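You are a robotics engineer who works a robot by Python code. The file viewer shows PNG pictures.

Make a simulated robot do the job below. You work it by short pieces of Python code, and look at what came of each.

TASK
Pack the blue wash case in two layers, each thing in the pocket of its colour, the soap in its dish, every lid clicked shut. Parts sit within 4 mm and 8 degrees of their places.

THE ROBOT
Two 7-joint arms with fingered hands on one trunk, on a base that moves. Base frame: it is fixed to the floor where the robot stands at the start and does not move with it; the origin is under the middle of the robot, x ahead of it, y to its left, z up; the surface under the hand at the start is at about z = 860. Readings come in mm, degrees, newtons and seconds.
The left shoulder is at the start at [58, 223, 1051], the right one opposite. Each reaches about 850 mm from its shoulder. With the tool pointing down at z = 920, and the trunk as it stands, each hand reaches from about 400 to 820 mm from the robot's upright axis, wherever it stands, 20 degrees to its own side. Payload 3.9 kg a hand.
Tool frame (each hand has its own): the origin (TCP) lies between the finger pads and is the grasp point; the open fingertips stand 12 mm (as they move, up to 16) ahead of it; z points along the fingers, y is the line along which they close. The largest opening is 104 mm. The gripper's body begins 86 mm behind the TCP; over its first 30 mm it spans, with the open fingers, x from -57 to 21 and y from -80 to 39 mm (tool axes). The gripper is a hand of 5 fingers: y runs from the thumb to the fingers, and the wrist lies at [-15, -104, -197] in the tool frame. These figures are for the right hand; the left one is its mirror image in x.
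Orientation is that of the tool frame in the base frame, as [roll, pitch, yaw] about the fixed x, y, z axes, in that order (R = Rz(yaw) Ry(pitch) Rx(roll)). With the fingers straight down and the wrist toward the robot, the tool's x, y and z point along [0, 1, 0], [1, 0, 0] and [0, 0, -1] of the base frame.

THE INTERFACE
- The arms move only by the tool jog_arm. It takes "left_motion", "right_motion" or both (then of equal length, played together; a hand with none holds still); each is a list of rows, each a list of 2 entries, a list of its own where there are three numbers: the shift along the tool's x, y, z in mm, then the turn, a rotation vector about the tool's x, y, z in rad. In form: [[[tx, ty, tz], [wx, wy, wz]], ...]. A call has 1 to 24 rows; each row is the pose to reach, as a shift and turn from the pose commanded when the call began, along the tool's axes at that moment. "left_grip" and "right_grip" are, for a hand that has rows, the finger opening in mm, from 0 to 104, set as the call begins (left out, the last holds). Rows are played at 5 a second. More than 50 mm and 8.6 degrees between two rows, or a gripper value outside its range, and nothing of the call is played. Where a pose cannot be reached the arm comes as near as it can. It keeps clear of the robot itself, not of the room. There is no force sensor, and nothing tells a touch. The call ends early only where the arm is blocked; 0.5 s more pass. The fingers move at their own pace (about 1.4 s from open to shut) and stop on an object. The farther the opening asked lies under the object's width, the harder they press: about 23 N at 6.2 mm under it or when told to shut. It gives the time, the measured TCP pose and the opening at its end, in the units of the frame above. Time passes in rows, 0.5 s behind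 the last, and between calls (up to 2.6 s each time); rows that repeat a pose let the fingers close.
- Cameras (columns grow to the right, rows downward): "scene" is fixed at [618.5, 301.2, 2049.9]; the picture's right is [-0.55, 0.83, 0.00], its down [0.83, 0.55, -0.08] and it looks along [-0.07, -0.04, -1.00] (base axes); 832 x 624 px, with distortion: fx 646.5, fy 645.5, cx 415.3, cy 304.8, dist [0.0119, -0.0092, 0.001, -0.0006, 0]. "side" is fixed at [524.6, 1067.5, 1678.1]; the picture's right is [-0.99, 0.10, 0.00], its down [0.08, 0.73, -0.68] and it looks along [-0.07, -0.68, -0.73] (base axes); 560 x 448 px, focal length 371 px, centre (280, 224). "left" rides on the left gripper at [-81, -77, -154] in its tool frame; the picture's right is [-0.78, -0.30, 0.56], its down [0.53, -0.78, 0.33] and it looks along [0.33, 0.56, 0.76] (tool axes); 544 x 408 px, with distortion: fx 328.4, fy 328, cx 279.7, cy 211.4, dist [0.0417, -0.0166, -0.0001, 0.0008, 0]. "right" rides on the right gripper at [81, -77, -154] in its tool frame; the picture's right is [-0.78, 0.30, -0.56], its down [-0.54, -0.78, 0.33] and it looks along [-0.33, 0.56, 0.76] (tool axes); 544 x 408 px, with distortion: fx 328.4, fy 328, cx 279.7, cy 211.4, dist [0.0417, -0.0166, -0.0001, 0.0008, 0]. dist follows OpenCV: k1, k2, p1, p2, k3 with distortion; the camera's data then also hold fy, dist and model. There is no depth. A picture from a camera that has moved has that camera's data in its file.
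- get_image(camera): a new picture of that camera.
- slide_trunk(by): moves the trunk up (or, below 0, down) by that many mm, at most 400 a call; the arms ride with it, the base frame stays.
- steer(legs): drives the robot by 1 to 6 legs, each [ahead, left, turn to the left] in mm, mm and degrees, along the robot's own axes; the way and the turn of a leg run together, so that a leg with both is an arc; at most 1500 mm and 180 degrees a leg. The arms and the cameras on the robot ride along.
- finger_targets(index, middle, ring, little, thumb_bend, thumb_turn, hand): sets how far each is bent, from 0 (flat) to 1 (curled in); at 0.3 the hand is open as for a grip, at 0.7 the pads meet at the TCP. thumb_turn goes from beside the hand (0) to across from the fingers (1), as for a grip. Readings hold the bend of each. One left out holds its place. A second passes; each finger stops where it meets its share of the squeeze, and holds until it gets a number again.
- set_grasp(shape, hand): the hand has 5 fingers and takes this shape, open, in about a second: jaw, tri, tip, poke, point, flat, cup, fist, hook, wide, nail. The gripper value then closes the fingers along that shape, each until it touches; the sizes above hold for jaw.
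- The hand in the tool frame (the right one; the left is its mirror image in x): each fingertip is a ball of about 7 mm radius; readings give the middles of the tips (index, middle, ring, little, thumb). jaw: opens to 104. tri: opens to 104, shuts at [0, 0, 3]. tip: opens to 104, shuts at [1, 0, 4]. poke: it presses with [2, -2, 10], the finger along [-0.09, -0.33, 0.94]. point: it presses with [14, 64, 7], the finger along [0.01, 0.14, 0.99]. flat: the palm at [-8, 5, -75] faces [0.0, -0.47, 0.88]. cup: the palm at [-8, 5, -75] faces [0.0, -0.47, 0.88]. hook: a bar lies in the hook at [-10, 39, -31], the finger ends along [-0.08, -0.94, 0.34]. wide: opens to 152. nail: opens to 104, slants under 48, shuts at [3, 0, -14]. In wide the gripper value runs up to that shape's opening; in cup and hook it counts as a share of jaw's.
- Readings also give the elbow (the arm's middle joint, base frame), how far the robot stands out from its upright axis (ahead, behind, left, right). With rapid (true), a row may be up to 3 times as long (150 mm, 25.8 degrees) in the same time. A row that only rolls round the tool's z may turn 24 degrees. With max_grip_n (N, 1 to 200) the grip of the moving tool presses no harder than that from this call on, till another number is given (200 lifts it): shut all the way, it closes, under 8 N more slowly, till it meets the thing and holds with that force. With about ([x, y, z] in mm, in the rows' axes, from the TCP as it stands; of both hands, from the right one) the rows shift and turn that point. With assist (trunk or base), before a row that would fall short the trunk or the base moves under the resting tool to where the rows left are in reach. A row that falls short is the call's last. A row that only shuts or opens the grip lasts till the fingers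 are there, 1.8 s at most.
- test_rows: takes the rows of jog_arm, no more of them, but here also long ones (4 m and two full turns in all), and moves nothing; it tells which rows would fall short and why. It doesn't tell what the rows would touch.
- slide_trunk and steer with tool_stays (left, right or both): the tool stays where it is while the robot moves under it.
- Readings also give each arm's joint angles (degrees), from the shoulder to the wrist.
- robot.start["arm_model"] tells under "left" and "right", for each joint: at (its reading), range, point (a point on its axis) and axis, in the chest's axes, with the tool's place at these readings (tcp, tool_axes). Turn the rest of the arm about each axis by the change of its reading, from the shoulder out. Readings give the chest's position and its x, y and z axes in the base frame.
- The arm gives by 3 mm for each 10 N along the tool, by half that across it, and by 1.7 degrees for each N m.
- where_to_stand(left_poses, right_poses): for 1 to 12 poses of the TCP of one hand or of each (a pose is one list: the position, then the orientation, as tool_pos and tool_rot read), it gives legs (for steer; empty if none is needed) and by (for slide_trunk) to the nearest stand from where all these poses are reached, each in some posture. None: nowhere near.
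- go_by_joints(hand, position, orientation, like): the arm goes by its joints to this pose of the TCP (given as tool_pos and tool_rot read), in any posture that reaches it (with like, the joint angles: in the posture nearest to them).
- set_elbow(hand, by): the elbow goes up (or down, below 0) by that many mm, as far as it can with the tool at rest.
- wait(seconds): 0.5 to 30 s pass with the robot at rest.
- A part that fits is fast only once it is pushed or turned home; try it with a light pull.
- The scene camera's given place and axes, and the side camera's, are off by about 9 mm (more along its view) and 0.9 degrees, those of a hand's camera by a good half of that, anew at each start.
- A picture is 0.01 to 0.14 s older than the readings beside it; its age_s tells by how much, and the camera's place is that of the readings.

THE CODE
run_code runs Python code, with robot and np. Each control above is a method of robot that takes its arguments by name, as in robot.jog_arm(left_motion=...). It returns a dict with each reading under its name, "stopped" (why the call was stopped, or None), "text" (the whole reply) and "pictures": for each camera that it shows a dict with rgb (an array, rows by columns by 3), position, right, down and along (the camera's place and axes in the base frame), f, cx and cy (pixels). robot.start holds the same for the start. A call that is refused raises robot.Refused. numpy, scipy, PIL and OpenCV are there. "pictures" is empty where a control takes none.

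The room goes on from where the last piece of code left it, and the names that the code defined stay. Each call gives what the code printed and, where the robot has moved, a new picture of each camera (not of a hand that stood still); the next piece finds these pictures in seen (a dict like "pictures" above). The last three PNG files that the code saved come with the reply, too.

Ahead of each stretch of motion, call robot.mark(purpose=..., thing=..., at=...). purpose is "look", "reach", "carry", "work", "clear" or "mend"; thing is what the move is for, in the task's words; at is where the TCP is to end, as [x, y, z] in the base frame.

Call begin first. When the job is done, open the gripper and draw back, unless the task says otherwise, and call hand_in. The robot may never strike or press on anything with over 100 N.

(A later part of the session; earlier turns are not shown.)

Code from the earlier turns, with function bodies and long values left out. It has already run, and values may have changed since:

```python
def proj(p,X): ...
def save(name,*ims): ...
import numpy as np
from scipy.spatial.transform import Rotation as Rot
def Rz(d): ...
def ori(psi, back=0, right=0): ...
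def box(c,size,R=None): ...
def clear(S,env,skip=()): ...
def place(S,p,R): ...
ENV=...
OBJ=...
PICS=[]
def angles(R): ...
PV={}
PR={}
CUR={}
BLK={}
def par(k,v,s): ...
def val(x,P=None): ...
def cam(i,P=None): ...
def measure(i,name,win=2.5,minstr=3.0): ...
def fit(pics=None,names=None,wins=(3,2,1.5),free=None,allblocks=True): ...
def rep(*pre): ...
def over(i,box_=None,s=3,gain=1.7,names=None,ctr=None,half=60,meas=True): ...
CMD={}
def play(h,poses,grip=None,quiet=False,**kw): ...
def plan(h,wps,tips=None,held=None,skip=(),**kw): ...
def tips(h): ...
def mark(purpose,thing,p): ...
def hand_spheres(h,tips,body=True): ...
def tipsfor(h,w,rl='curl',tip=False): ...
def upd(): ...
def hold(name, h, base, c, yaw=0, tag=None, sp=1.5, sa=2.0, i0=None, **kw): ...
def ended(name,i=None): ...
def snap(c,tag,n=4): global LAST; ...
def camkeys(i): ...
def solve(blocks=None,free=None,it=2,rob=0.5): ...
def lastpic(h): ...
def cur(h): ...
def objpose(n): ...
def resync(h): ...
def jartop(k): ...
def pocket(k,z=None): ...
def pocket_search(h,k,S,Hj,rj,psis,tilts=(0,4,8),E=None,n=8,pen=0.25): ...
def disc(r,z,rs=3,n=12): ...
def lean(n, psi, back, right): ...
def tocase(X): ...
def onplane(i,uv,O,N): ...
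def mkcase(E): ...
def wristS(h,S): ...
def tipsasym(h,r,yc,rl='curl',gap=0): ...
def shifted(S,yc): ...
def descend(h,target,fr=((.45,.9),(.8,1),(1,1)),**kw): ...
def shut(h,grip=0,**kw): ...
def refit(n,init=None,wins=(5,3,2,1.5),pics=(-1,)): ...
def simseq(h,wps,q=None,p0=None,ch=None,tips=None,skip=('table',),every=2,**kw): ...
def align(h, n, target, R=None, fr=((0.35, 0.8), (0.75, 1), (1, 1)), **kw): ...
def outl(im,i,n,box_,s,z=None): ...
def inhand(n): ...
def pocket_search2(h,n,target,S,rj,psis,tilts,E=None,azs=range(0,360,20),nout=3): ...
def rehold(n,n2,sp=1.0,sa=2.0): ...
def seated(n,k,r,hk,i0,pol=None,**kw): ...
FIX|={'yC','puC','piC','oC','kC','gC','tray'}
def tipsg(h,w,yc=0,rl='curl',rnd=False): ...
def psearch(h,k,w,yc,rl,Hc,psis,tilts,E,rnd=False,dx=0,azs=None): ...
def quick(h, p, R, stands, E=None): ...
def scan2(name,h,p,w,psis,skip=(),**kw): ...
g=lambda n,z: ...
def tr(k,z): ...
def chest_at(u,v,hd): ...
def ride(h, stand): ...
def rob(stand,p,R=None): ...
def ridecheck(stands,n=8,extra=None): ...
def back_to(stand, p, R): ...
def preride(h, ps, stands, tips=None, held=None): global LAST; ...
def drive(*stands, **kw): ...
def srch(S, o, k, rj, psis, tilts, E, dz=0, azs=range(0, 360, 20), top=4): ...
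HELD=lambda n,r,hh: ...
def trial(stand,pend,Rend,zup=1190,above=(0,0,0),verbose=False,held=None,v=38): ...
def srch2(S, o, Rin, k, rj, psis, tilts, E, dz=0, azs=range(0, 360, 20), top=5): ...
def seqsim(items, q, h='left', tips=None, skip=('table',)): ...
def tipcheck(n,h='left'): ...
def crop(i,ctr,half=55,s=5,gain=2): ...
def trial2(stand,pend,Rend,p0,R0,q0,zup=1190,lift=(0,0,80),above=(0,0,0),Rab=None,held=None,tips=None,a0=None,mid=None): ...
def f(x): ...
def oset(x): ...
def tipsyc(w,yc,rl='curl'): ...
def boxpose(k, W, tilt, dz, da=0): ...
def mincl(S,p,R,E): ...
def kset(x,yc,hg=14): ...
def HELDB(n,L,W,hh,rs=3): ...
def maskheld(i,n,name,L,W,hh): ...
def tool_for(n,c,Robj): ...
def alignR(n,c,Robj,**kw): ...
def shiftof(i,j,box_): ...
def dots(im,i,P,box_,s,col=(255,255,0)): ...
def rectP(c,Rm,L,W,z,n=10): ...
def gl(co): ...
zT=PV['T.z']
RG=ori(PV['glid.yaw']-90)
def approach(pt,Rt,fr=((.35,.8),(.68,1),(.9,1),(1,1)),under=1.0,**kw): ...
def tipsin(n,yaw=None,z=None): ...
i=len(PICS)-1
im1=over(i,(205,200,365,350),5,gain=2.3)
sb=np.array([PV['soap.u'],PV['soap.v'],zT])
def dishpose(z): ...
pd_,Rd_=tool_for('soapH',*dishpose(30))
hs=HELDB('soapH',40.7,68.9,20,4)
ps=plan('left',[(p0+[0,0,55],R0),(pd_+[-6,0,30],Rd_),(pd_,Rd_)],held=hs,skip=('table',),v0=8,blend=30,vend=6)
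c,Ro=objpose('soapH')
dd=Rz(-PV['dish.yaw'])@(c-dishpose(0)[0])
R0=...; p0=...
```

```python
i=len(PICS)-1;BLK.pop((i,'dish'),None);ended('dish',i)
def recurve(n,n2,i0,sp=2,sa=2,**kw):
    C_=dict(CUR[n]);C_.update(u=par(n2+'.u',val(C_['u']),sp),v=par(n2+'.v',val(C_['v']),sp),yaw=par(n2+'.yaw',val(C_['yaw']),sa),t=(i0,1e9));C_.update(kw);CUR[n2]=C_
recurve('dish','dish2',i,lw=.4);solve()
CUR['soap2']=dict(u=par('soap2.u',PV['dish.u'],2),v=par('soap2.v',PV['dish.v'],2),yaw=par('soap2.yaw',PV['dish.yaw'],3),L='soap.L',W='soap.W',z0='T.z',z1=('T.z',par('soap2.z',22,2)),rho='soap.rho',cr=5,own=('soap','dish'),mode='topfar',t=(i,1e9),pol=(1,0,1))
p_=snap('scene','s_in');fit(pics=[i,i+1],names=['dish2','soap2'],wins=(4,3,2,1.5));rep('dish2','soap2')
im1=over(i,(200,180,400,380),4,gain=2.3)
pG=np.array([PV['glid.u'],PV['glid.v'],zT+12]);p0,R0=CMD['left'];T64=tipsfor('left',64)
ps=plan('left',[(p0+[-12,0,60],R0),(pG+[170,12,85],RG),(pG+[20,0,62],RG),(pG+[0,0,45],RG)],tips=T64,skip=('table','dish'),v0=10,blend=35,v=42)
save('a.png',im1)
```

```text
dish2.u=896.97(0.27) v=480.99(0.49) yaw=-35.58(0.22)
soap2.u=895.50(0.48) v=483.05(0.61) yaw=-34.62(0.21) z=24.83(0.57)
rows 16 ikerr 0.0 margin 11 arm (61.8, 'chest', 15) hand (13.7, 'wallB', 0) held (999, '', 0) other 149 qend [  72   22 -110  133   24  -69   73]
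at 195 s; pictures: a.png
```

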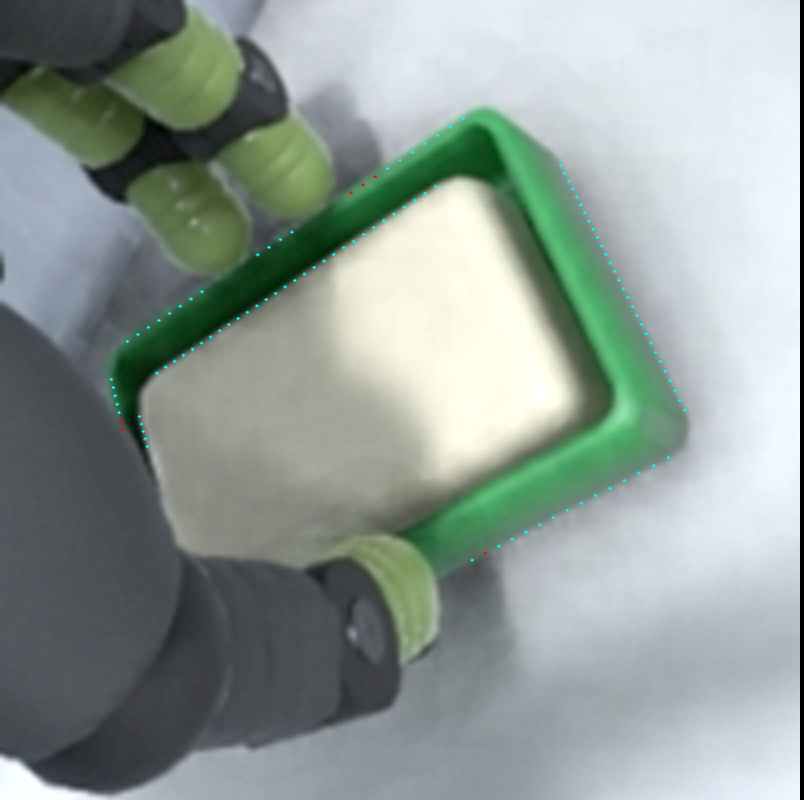

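```python
mark('reach','soap dish lid',pG)
play('left',ps,grip=64);tips('left')
OBJ['dish']=box([PV['dish2.u'],PV['dish2.v'],zT+11],[52.8,80.6,22],Rz(PV['dish2.yaw']));FIX.add('dish')
p_=snap('left','g_above');p_=snap('scene','g_above');p_=snap('side','g_above');fit(pics=[-3,-2,-1]);rep('glid','dish2','soap2')
save('a.png',over(-3,(230,200,420,390),5,gain=2.3))
save('b.png',over(-2,(535,500,615,575),8,gain=2,names=[]),over(-1,(145,335,200,395),10,gain=2,names=[]))
```

```text
left p [429.4 486.3 919. ] ang [-73.6   0.2   0.1] w 63.0 q [  73   20 -110  133   24  -70   74] elb [ 626.  797. 1161.] clr (60.1, 'chest', 41)
   lag [-0.75 -1.08  1.87] [-0.16 -0.15  0.29]
left bend [0.45, 0.45, 0.95, 0.96, 0.47, 1.0] tips [[-9.3, 38.9, 3.4], [9.0, 38.8, 3.9], [25.5, -6.3, -55.6], [36.0, -7.5, -62.0], [0.6, -39.2, 2.3]] w 63.0
glid.u=430.17(0.13) v=487.35(0.13) yaw=16.12(0.09) L=82.08(0.14) W=54.31(0.17) h=12.11(0.72) rho=5.13(1.05) z0=-2.99(0.76)
dish2.u=897.01(0.24) v=480.81(0.24) yaw=-35.59(0.21)
soap2.u=895.62(0.20) v=482.90(0.19) yaw=-34.66(0.18) z=24.79(0.32)
at 199 s; pictures: scene, left, side, a.png, b.png
```

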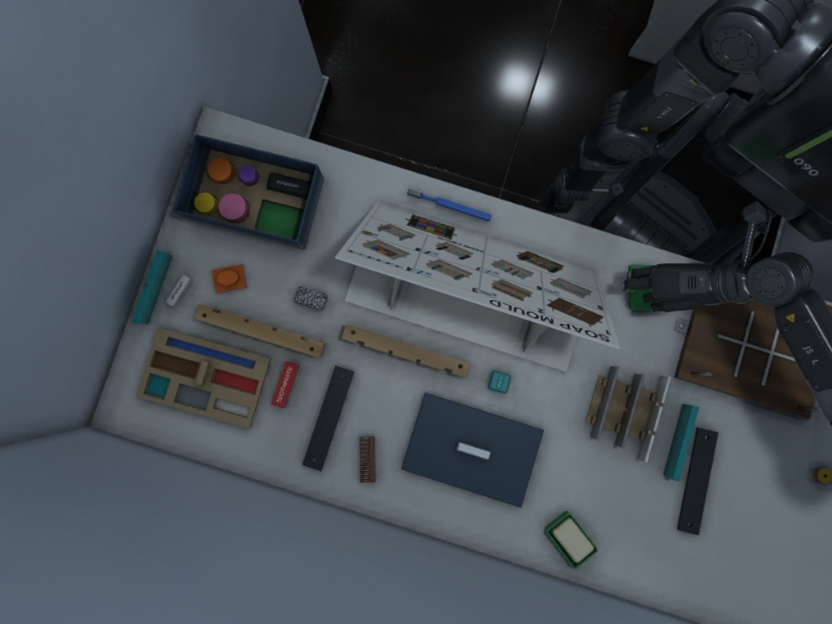

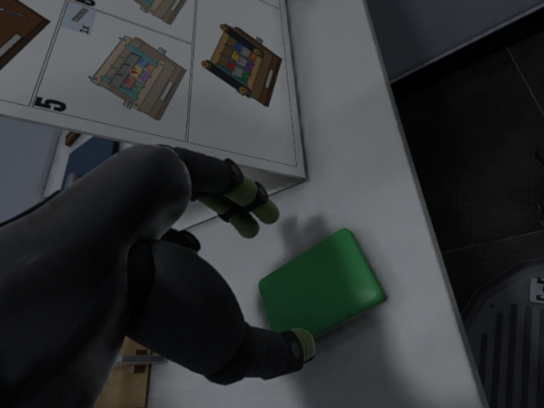

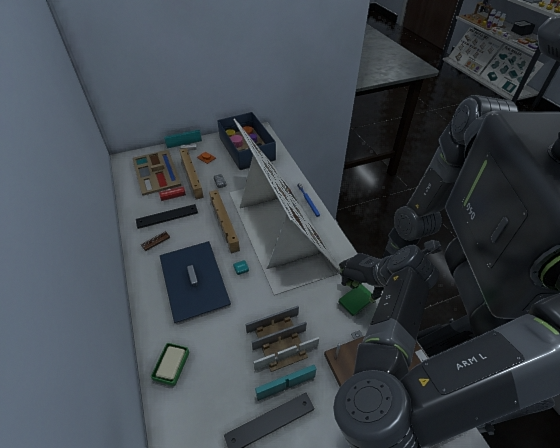

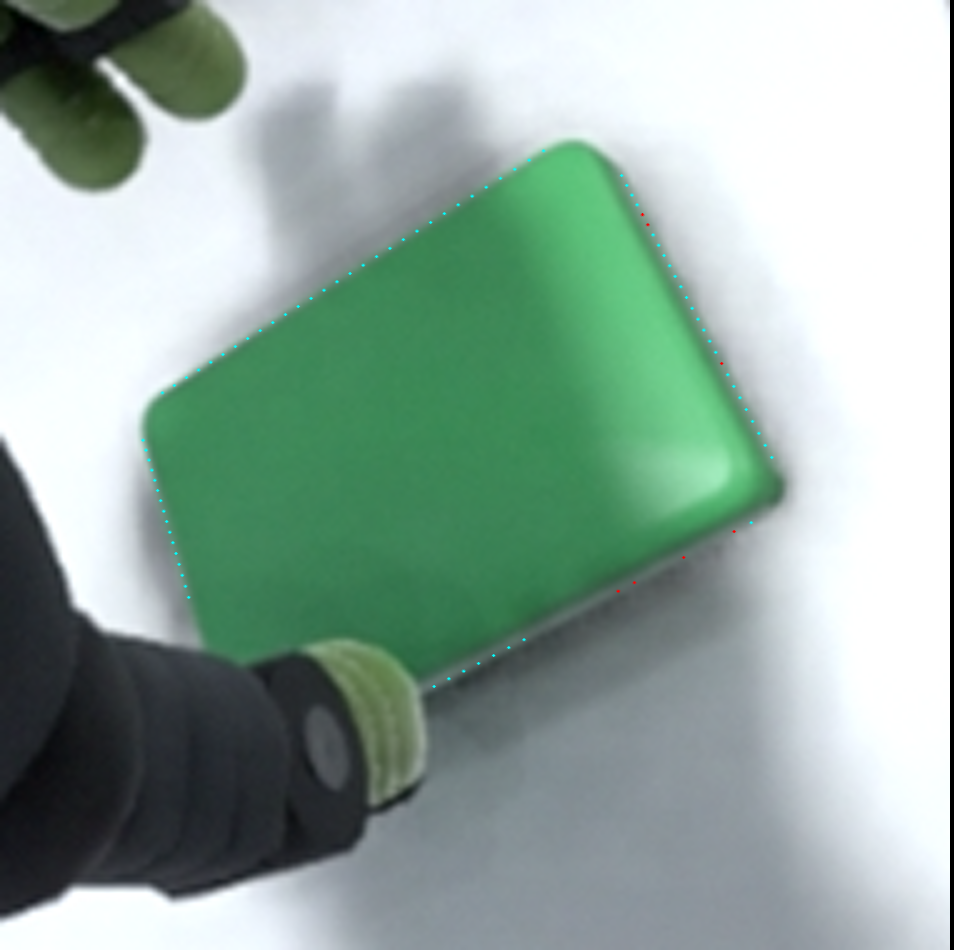

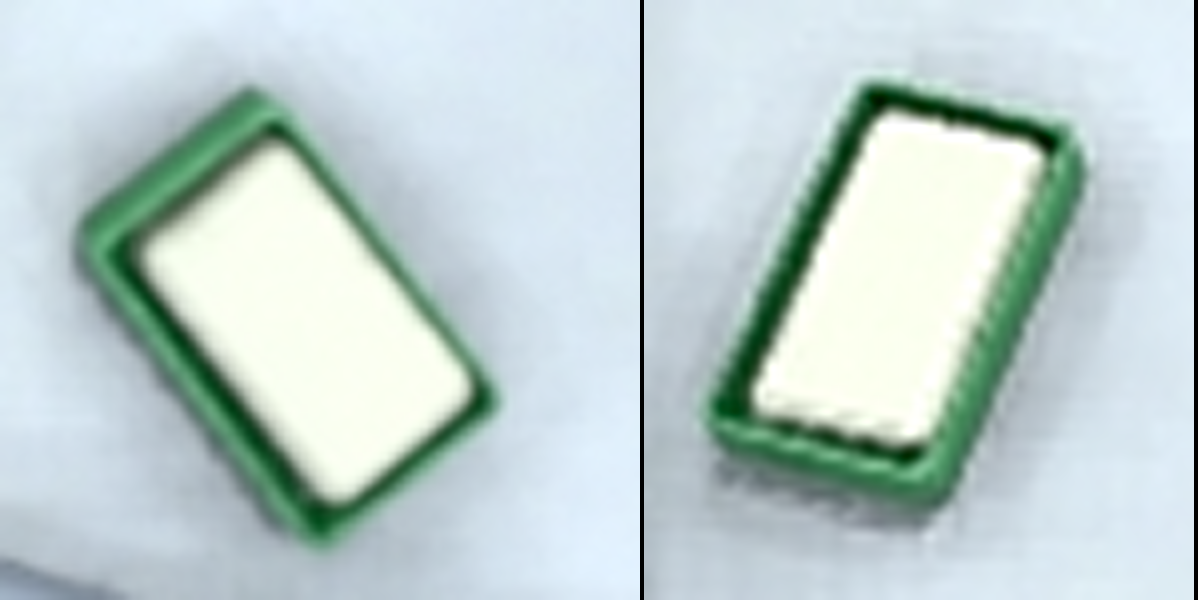

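```python
ims=[]
ctr=np.array([PV['glid.u'],PV['glid.v'],zT+5])
for k in range(len(PICS)):
    c_=cam(k);d=ctr-c_['position']
    if d@c_['along']<60:continue
    q=proj(c_,ctr)[0];H_,W_=c_['rgb'].shape[:2]
    if 10<q[0]<W_-10 and 10<q[1]<H_-10 and PICS[k]['cam']!='scene':print(k,PICS[k]['cam'],PICS[k].get('tag'),round(np.linalg.norm(d)),'incl',round(np.degrees(np.arccos(-d[2]/np.linalg.norm(d)))),q.round(),(k,'glid') in BLK)
```

```text
1 side start 977 incl 33 [356. 299.] True
5 left leg1 468 incl 9 [453. 356.] True
7 left up 665 incl 6 [475. 358.] True
9 side up 977 incl 33 [356. 299.] True
14 side pulid_hi 977 incl 33 [356. 299.] True
32 side y_regrip 977 incl 33 [356. 299.] False
35 side y_air 977 incl 33 [356. 299.] False
45 left L_hi 424 incl 18 [474. 232.] True
46 left pilid_lo 216 incl 38 [377. 131.] True
47 left pilid_grip 206 incl 40 [367. 118.] True
96 left g_above 233 incl 30 [314. 289.] True
98 side g_above 977 incl 33 [356. 299.] True
at 199 s; pictures: none, as the robot has not moved
```

```python
save('a.png',over(47,(290,50,450,200),6,gain=2.0,names=[]),over(96,(320,250,400,340),10,gain=1.8,names=[]))
save('b.png',over(35,(330,278,382,322),16,gain=2.0,names=[]),over(46,(350,110,440,200),9,gain=2.0,names=[]))
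```

```text
at 199 s; pictures: a.png, b.png
```

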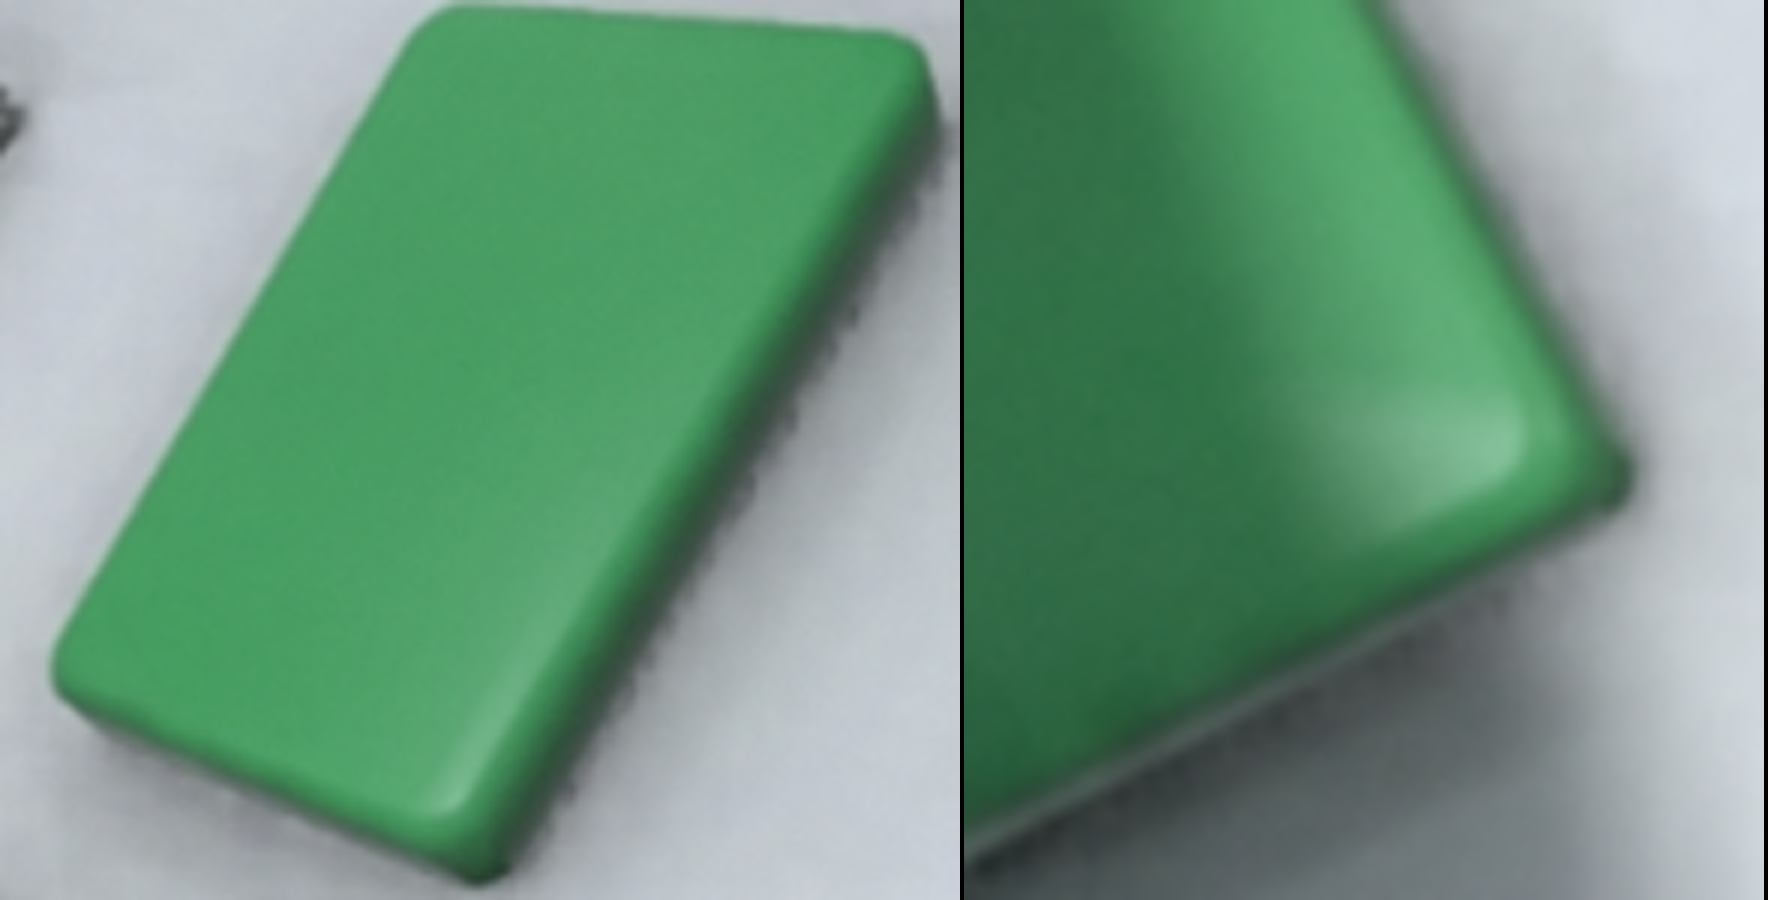

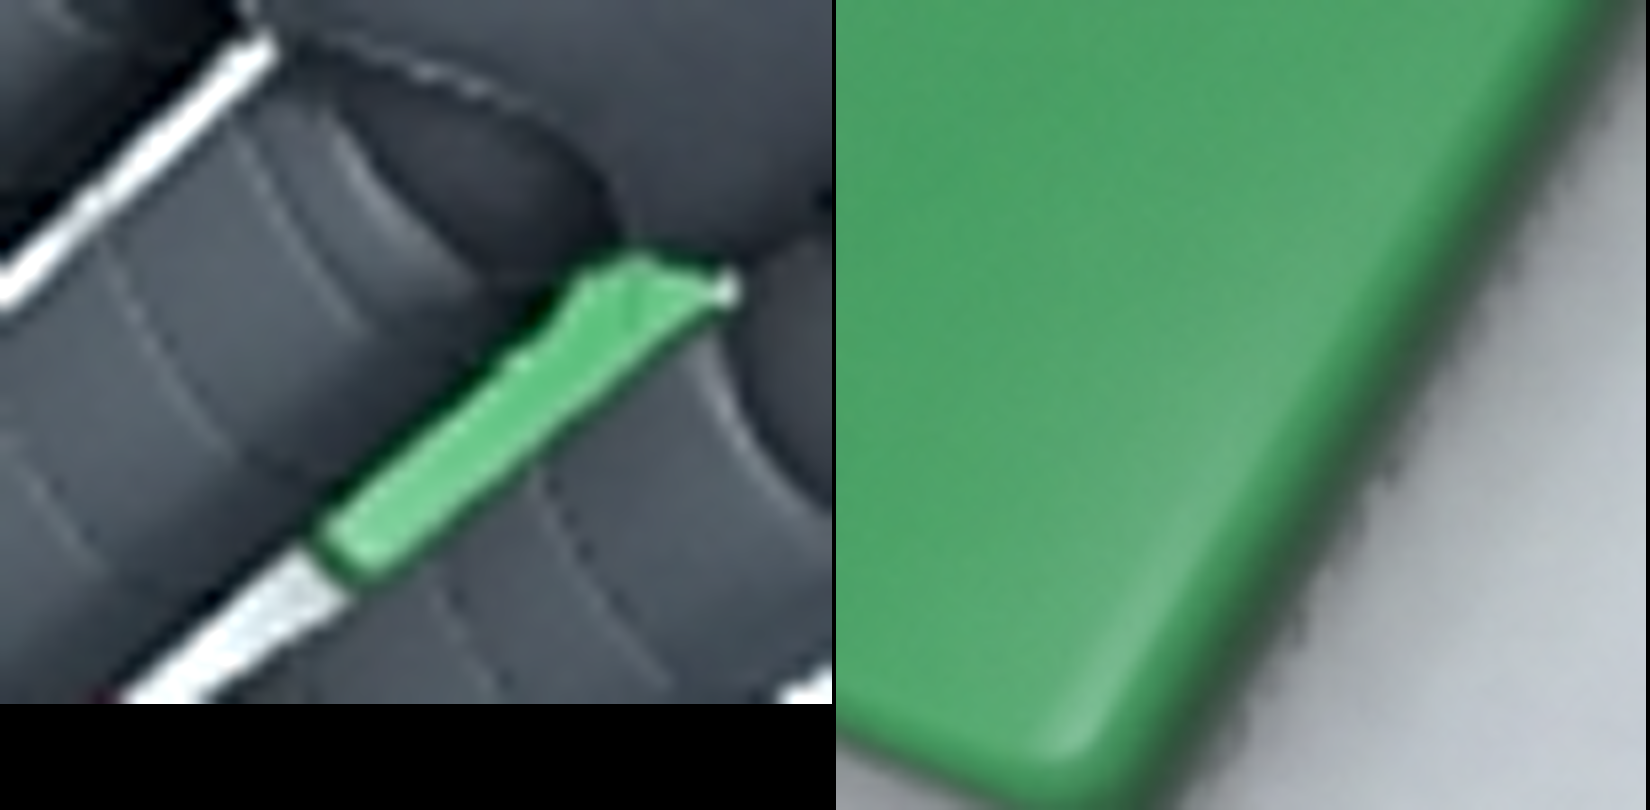

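```python
CUR['glid'].update(z0='T.z',rhob=0.3,cr=4,lw=.2);PV['glid.rho']=3;PR['glid.rho']=(3,1.2);PV['glid.h']=10.5;PR['glid.h']=(10.5,2)
ii=sorted({k[0] for k in BLK if k[1]=='glid'});fit(pics=ii,names=['glid'],wins=(2,1.5,1.2));rep('glid')
# rim of the dish before it slid: outer far edges, inner edges, base
base=dict(u=par('dr.u',895.4,2),v=par('dr.v',482.8,2),yaw=par('dr.yaw',-34.7,1),t=(0,CUR['dish']['t'][1]),own=('dish',),cams=('left',),z0='T.z',z1=('T.z',par('dr.h',21.6,2)))
CUR['dr_o']=dict(base,L=par('dr.L',52.8,2),W=par('dr.W',80.6,2),rho=1.0,cr=5,mode='topfar',lw=.3)
CUR['dr_b']=dict(base,L=par('dr.Lb',52.8,2),W=par('dr.Wb',80.6,2),rho=0.5,cr=5,mode='botnear',lw=.5)
CUR['dr_i']=dict(base,L=par('dr.Li',47,2),W=par('dr.Wi',75,2),rho=0,cr=4,mode='top',pol=(-.3,-1,-.3),sig=.5,z1=('T.z','dr.h',-0.5))
ii=[k for k in range(77,CUR['dish']['t'][1]) if PICS[k]['cam']=='left' and (k,'dish') in BLK];print(ii)
keep={k:BLK.pop(k) for k in list(BLK) if k[1]=='dish'};ended('dish',0)
fit(pics=ii,names=['dr_o','dr_b','dr_i'],wins=(2,1.5,1.2));rep('dr')
save('a.png',over(47,(290,50,450,200),5,gain=2.0),over(96,(250,220,400,350),6,gain=1.8))
save('b.png',over(80,(170,95,260,175),7,gain=2.2),over(ii[-3],(185,110,290,200),7,gain=2.2))
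```

```text
glid.u=430.22(0.13) v=487.18(0.13) yaw=16.14(0.09) L=81.24(0.12) W=53.14(0.13) h=11.13(0.67) rho=2.99(0.95) z0=-2.99(0.76)
[78, 79, 80, 89, 90, 91, 92, 93]
dr.u=895.65(0.21) v=482.76(0.17) yaw=-34.64(0.08) h=21.13(0.13) L=52.94(0.19) W=81.38(0.35) Lb=53.16(0.28) Wb=80.23(0.29) Li=48.46(0.18) Wi=75.78(0.28)
at 199 s; pictures: a.png, b.png
```

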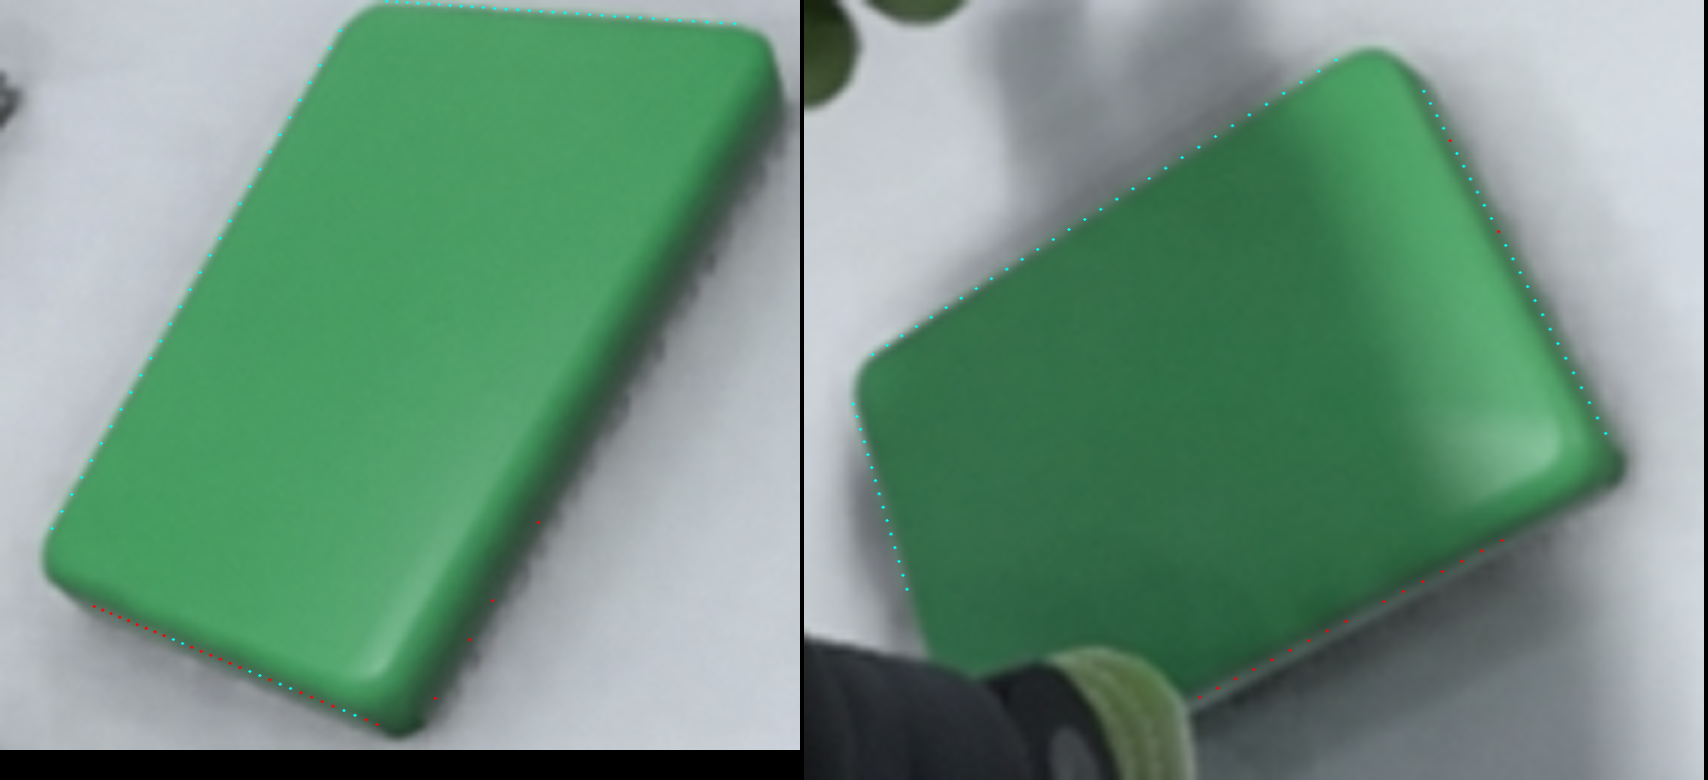

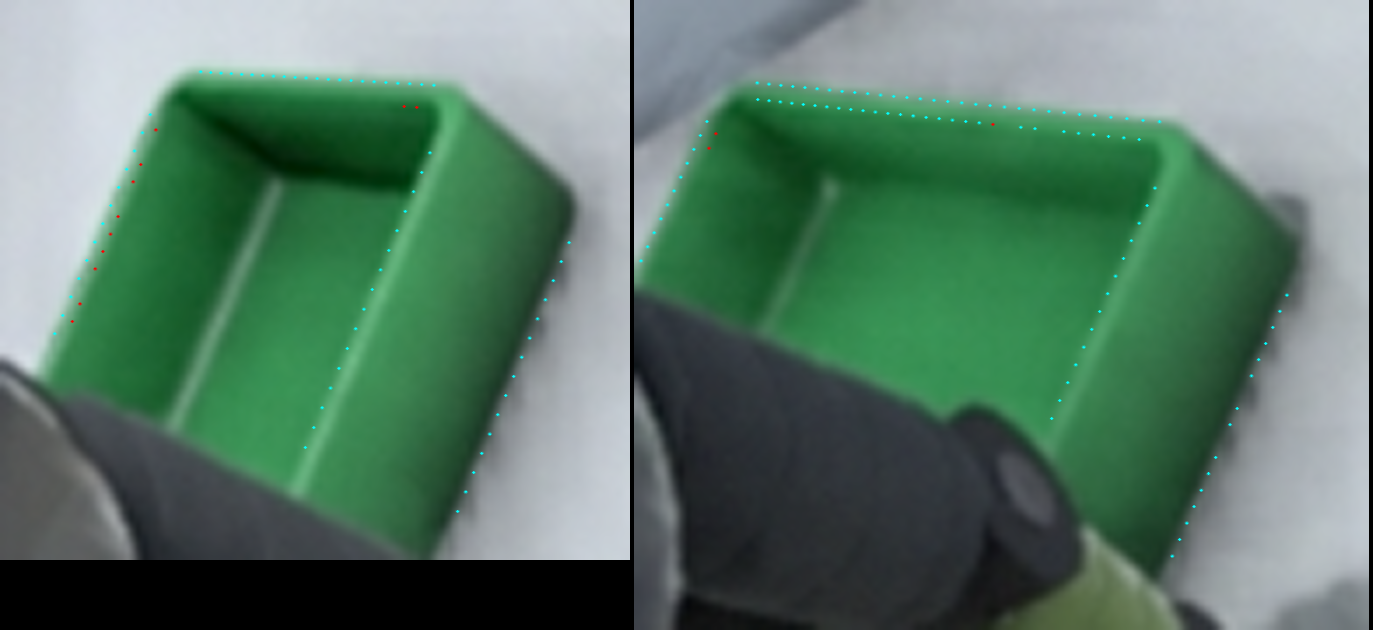

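```python
for n in('dr_o','dr_b','dr_i'):pass
upd();Ec={k:v for k,v in {**ENV,**OBJ}.items() if k.startswith(('case','wallR','yC','puC','piC','oC','kC'))}
Tg=tipsyc(53,-1);Sg=wristS('left',hand_spheres('left',Tg));Sgo=wristS('left',hand_spheres('left',tipsfor('left',58)-[0,-.0,0]))
for psi,sg in((0,-1),(180,-1)):
  for db in(0,-8):
    row=[]
    for tilt in(6,9,12,15):
        c,Rb_=boxpose('g',53,sg*tilt,0.5,da=-2+9*np.sin(np.radians(tilt))*.6);R=Rb_@ori(psi);p=c+Rb_@[0,db,28.4]-R@[0,-1,3.7]
        row.append((tilt,clear(place(Sg,p,R),Ec),clear(place(Sgo,p,R),Ec)[0]))
    print(psi,db,row)
```

```text
0 0 [(6, (-10.1, 'case_far', 14), -7.4), (9, (-7.7, 'case_far', 14), -10.1), (12, (-4.6, 'case_far', 14), -7.7), (15, (-1.4, 'case_far', 15), -5.2)]
0 -8 [(6, (-10.1, 'case_far', 14), -7.4), (9, (-7.7, 'case_far', 14), -10.1), (12, (-4.6, 'case_far', 14), -7.7), (15, (-1.4, 'case_far', 15), -5.2)]
180 0 [(6, (-3.5, 'case_far', 43), -7.0), (9, (-1.1, 'case_far', 43), -4.5), (12, (1.4, 'case_far', 43), -2.0), (15, (3.6, 'kC', 16), 0.2)]
180 -8 [(6, (-3.5, 'case_far', 43), -7.0), (9, (-1.1, 'case_far', 43), -4.5), (12, (1.4, 'case_far', 43), -2.0), (15, (3.6, 'kC', 16), 0.2)]
at 199 s; pictures: none, as the robot has not moved
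```

```python
RG=ori(PV['glid.yaw']-90,0.4,0);pG=np.array([PV['glid.u'],PV['glid.v'],zT+12.0])-RG@[0,-0.8,0]
approach(pG,RG,under=0.6)
p_=snap('left','g_at');fit(pics=[-1]);rep('glid');tipsin('glid');tips('left')
save('a.png',over(-1,(200,190,380,360),5,gain=2.2))
```

```text
d [  3.05   0.18 -47.9 ] [-0.32  0.12 -0.25]
left p [430.8 485.7 871.2] ang [-74.3   0.4  -0.4] w 62.5 q [  68   21 -114  127   17  -64   74] elb [ 622.  808. 1134.] clr (64.5, 'chest', 41)
   lag [-2.42 -1.87  1.96] [-0.17  0.16 -0.16]
glid.u=430.22(0.13) v=487.05(0.13) yaw=16.14(0.08) L=81.15(0.12) W=53.07(0.13) h=11.01(0.66) rho=2.82(0.94) z0=-2.99(0.76)
tips [[-9.4, -40.2, 9.2], [9.5, -39.3, 8.3], [1.1, 37.9, 9.8]] [-74.29   0.35  -0.3 ]
left bend [0.45, 0.46, 0.95, 0.96, 0.47, 1.0] tips [[-9.3, 38.9, 3.4], [9.6, 37.9, 4.2], [25.5, -6.3, -55.6], [36.0, -7.5, -62.0], [0.6, -39.2, 2.3]] w 62.5
at 200 s; pictures: scene, left, side, a.png
```

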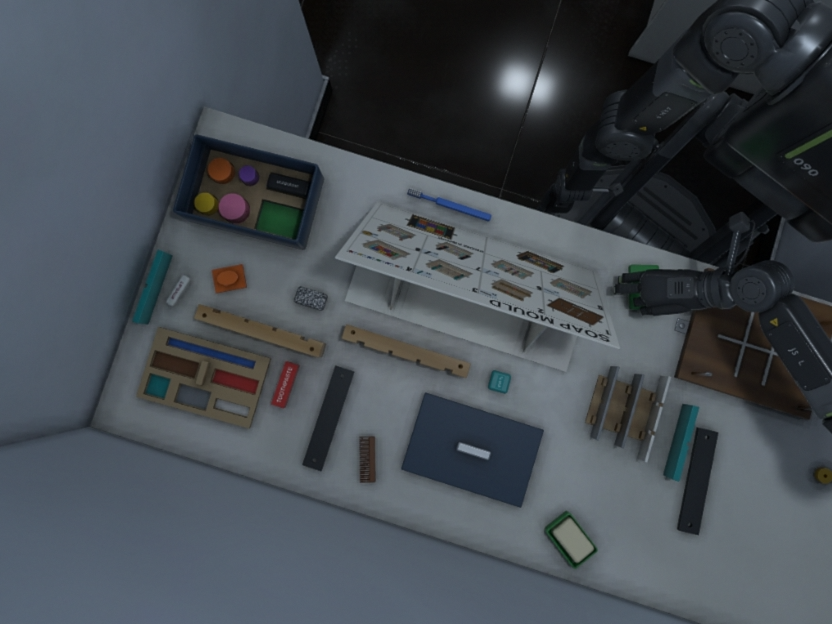

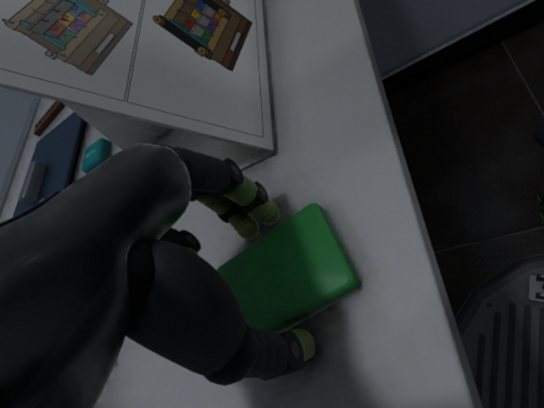

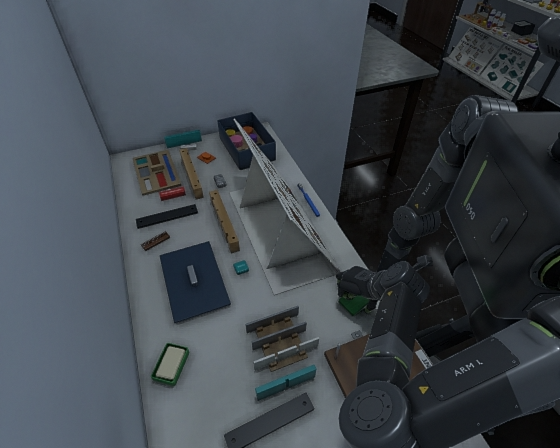

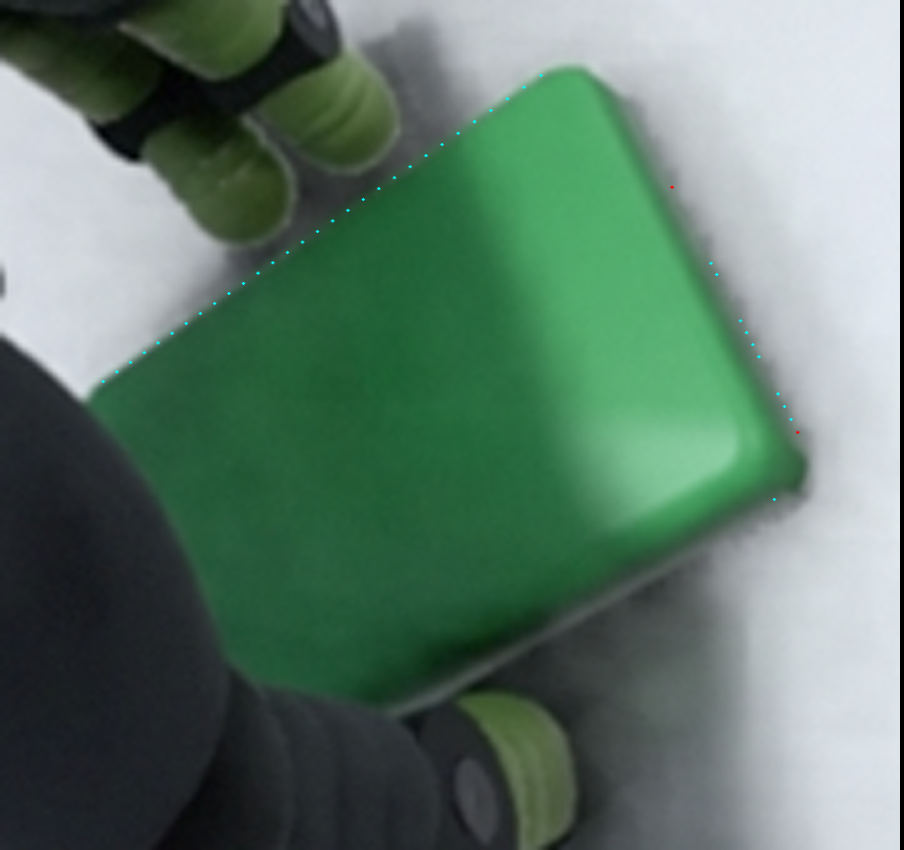

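```python
p0,R0=CMD['left'];R1=R0@ori(0).T@ori(0.4,0.6,1.2);p1=p0+Rz(PV['glid.yaw'])@[0,0.3,-0.5]
play('left',[(p1,R1)]*6,grip=0);tips('left')
p_=snap('left','g_grip');i=len(PICS)-1;ended('glid',i);fit(pics=[-1]);OBJ.pop('glid')
gb=np.array([PV['glid.u'],PV['glid.v'],zT]);hold('glid','left',CUR['glid'],gb,yaw=PV['glid.yaw'],sa=1.5);refit('glidH',wins=(3,2,1.5));tipcheck('glidH');print(objpose('glidH')[0]-gb,objpose('glidH')[1][:,2],angles(cur('left')[1]))
save('a.png',over(-1,(200,190,380,360),5,gain=2.2))
```

```text
left p [428.9 486.9 871.3] ang [-73.8   0.6   0.5] w 45.5 q [  67   21 -114  128   16  -66   74] elb [ 618.  806. 1133.] clr (60.7, 'chest', 41)
   lag [-4.16 -0.9   2.56] [ 0.13  0.55 -0.06]
left bend [0.56, 0.56, 0.97, 0.98, 0.51, 1.0] tips [[-8.0, 24.5, 3.2], [9.3, 26.0, 3.6], [24.8, -6.9, -59.2], [35.5, -8.0, -64.4], [1.2, -38.3, 3.0]] w 45.5
glidH.x=1.57(0.39) y=-1.11(0.50) z=10.96(0.90) rz=-0.08(0.36) rx=-0.72(1.09) ry=-0.20(1.27)
[(np.float64(27.37), [-9.6, -25.6, 7.7]), (np.float64(28.19), [7.7, -27.1, 7.4]), (np.float64(37.18), [-0.5, 37.2, 8.0])]
[1.56 0.35 0.51] [-0.01  0.01  1.  ] [-73.83   0.62   0.59]
at 202 s; pictures: scene, left, side, a.png
```

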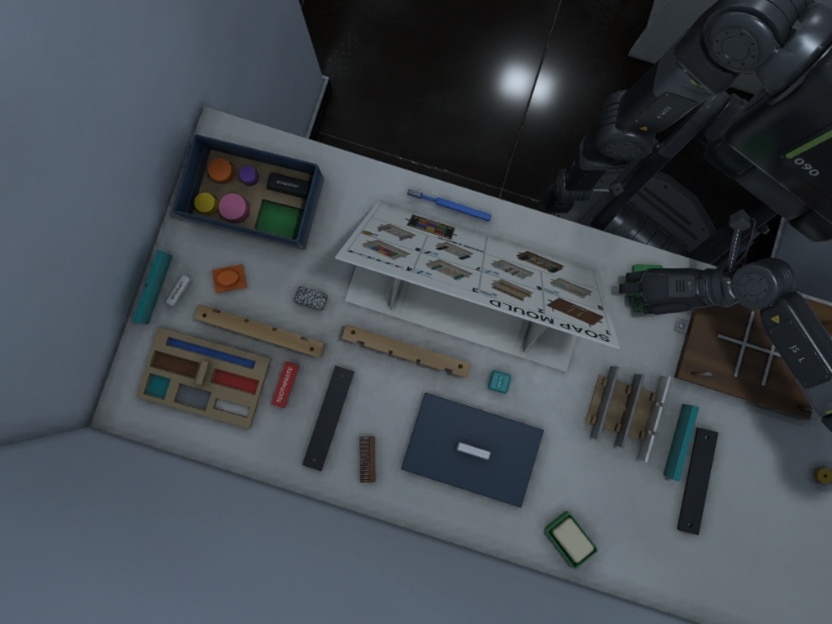

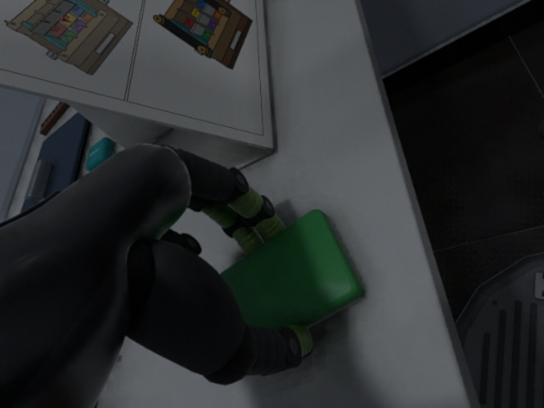

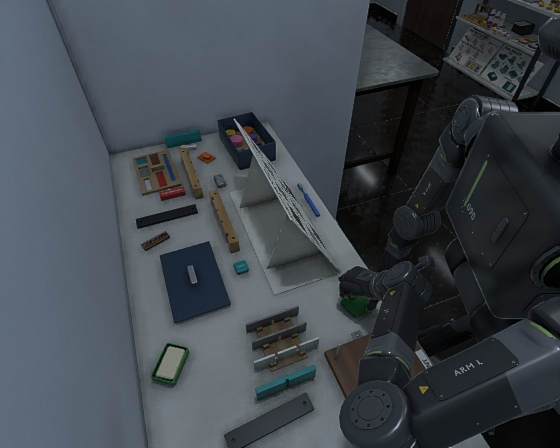

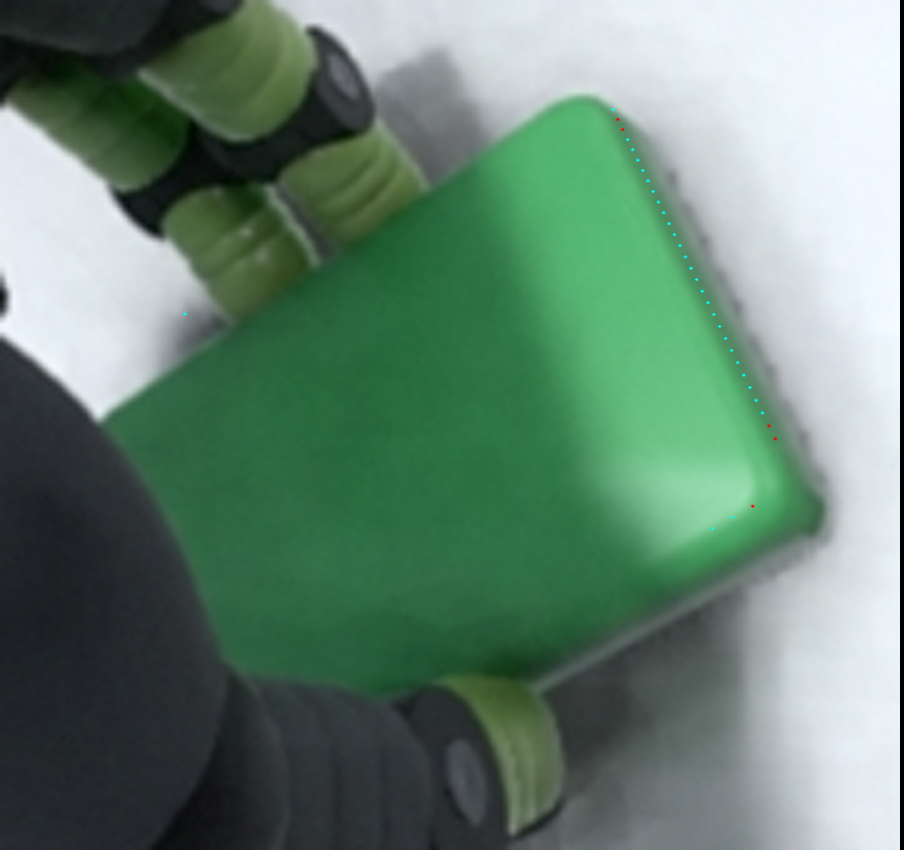

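```python
refit('glidH',init=dict(y=-7.0,x=0.5),wins=(5,3,2,1.5));tipcheck('glidH');im1=over(-1,(200,190,380,360),4,gain=2.2)
mark('carry','soap dish lid onto the dish',[PV['dish2.u'],PV['dish2.v'],zT+33])
p0,R0=CMD['left'];play('left',[(p0+[0,0,z],R0) for z in(5,14,28)]);tips('left')
p_=snap('left','g_air');rehold('glidH','glidH2',sp=2,sa=3);fit(pics=[-1],names=[n for n in CUR if 'H' not in n]);refit('glidH2',wins=(6,4,3,2,1.5));tipcheck('glidH2')
save('a.png',im1,over(-1,(200,190,380,360),4,gain=2.2))
```

```text
glidH.x=2.15(0.22) y=-5.21(0.43) z=12.29(0.81) rz=0.99(0.31) rx=2.93(0.78) ry=-1.19(0.51)
[(np.float64(30.77), [-10.5, -28.9, 11.0]), (np.float64(31.46), [6.7, -30.7, 10.6]), (np.float64(33.61), [-0.3, 33.6, 7.2])]
left p [433.5 487.8 896. ] ang [-73.8   1.    0.7] w 41.9 q [  70   21 -112  131   19  -68   74] elb [ 623.  805. 1144.] clr (60.7, 'chest', 41)
   lag [ 0.46 -0.04 -0.74] [-0.2   0.25 -0.07]
left bend [0.56, 0.56, 1.0, 1.0, 0.55, 1.0] tips [[-8.8, 26.4, 4.1], [9.4, 25.7, 3.6], [25.8, -5.2, -65.1], [37.0, -5.8, -71.1], [0.9, -37.5, 3.1]] w 41.9
glidH2.x=0.91(0.29) y=-5.53(0.70) z=11.97(1.37) rz=-0.53(0.43) rx=-2.48(1.46) ry=1.14(0.73)
[(np.float64(33.25), [-10.0, -31.7, 8.4]), (np.float64(32.18), [8.2, -31.1, 9.0]), (np.float64(32.13), [0.1, 32.1, 8.3])]
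at 204 s; pictures: scene, left, side, a.png
```

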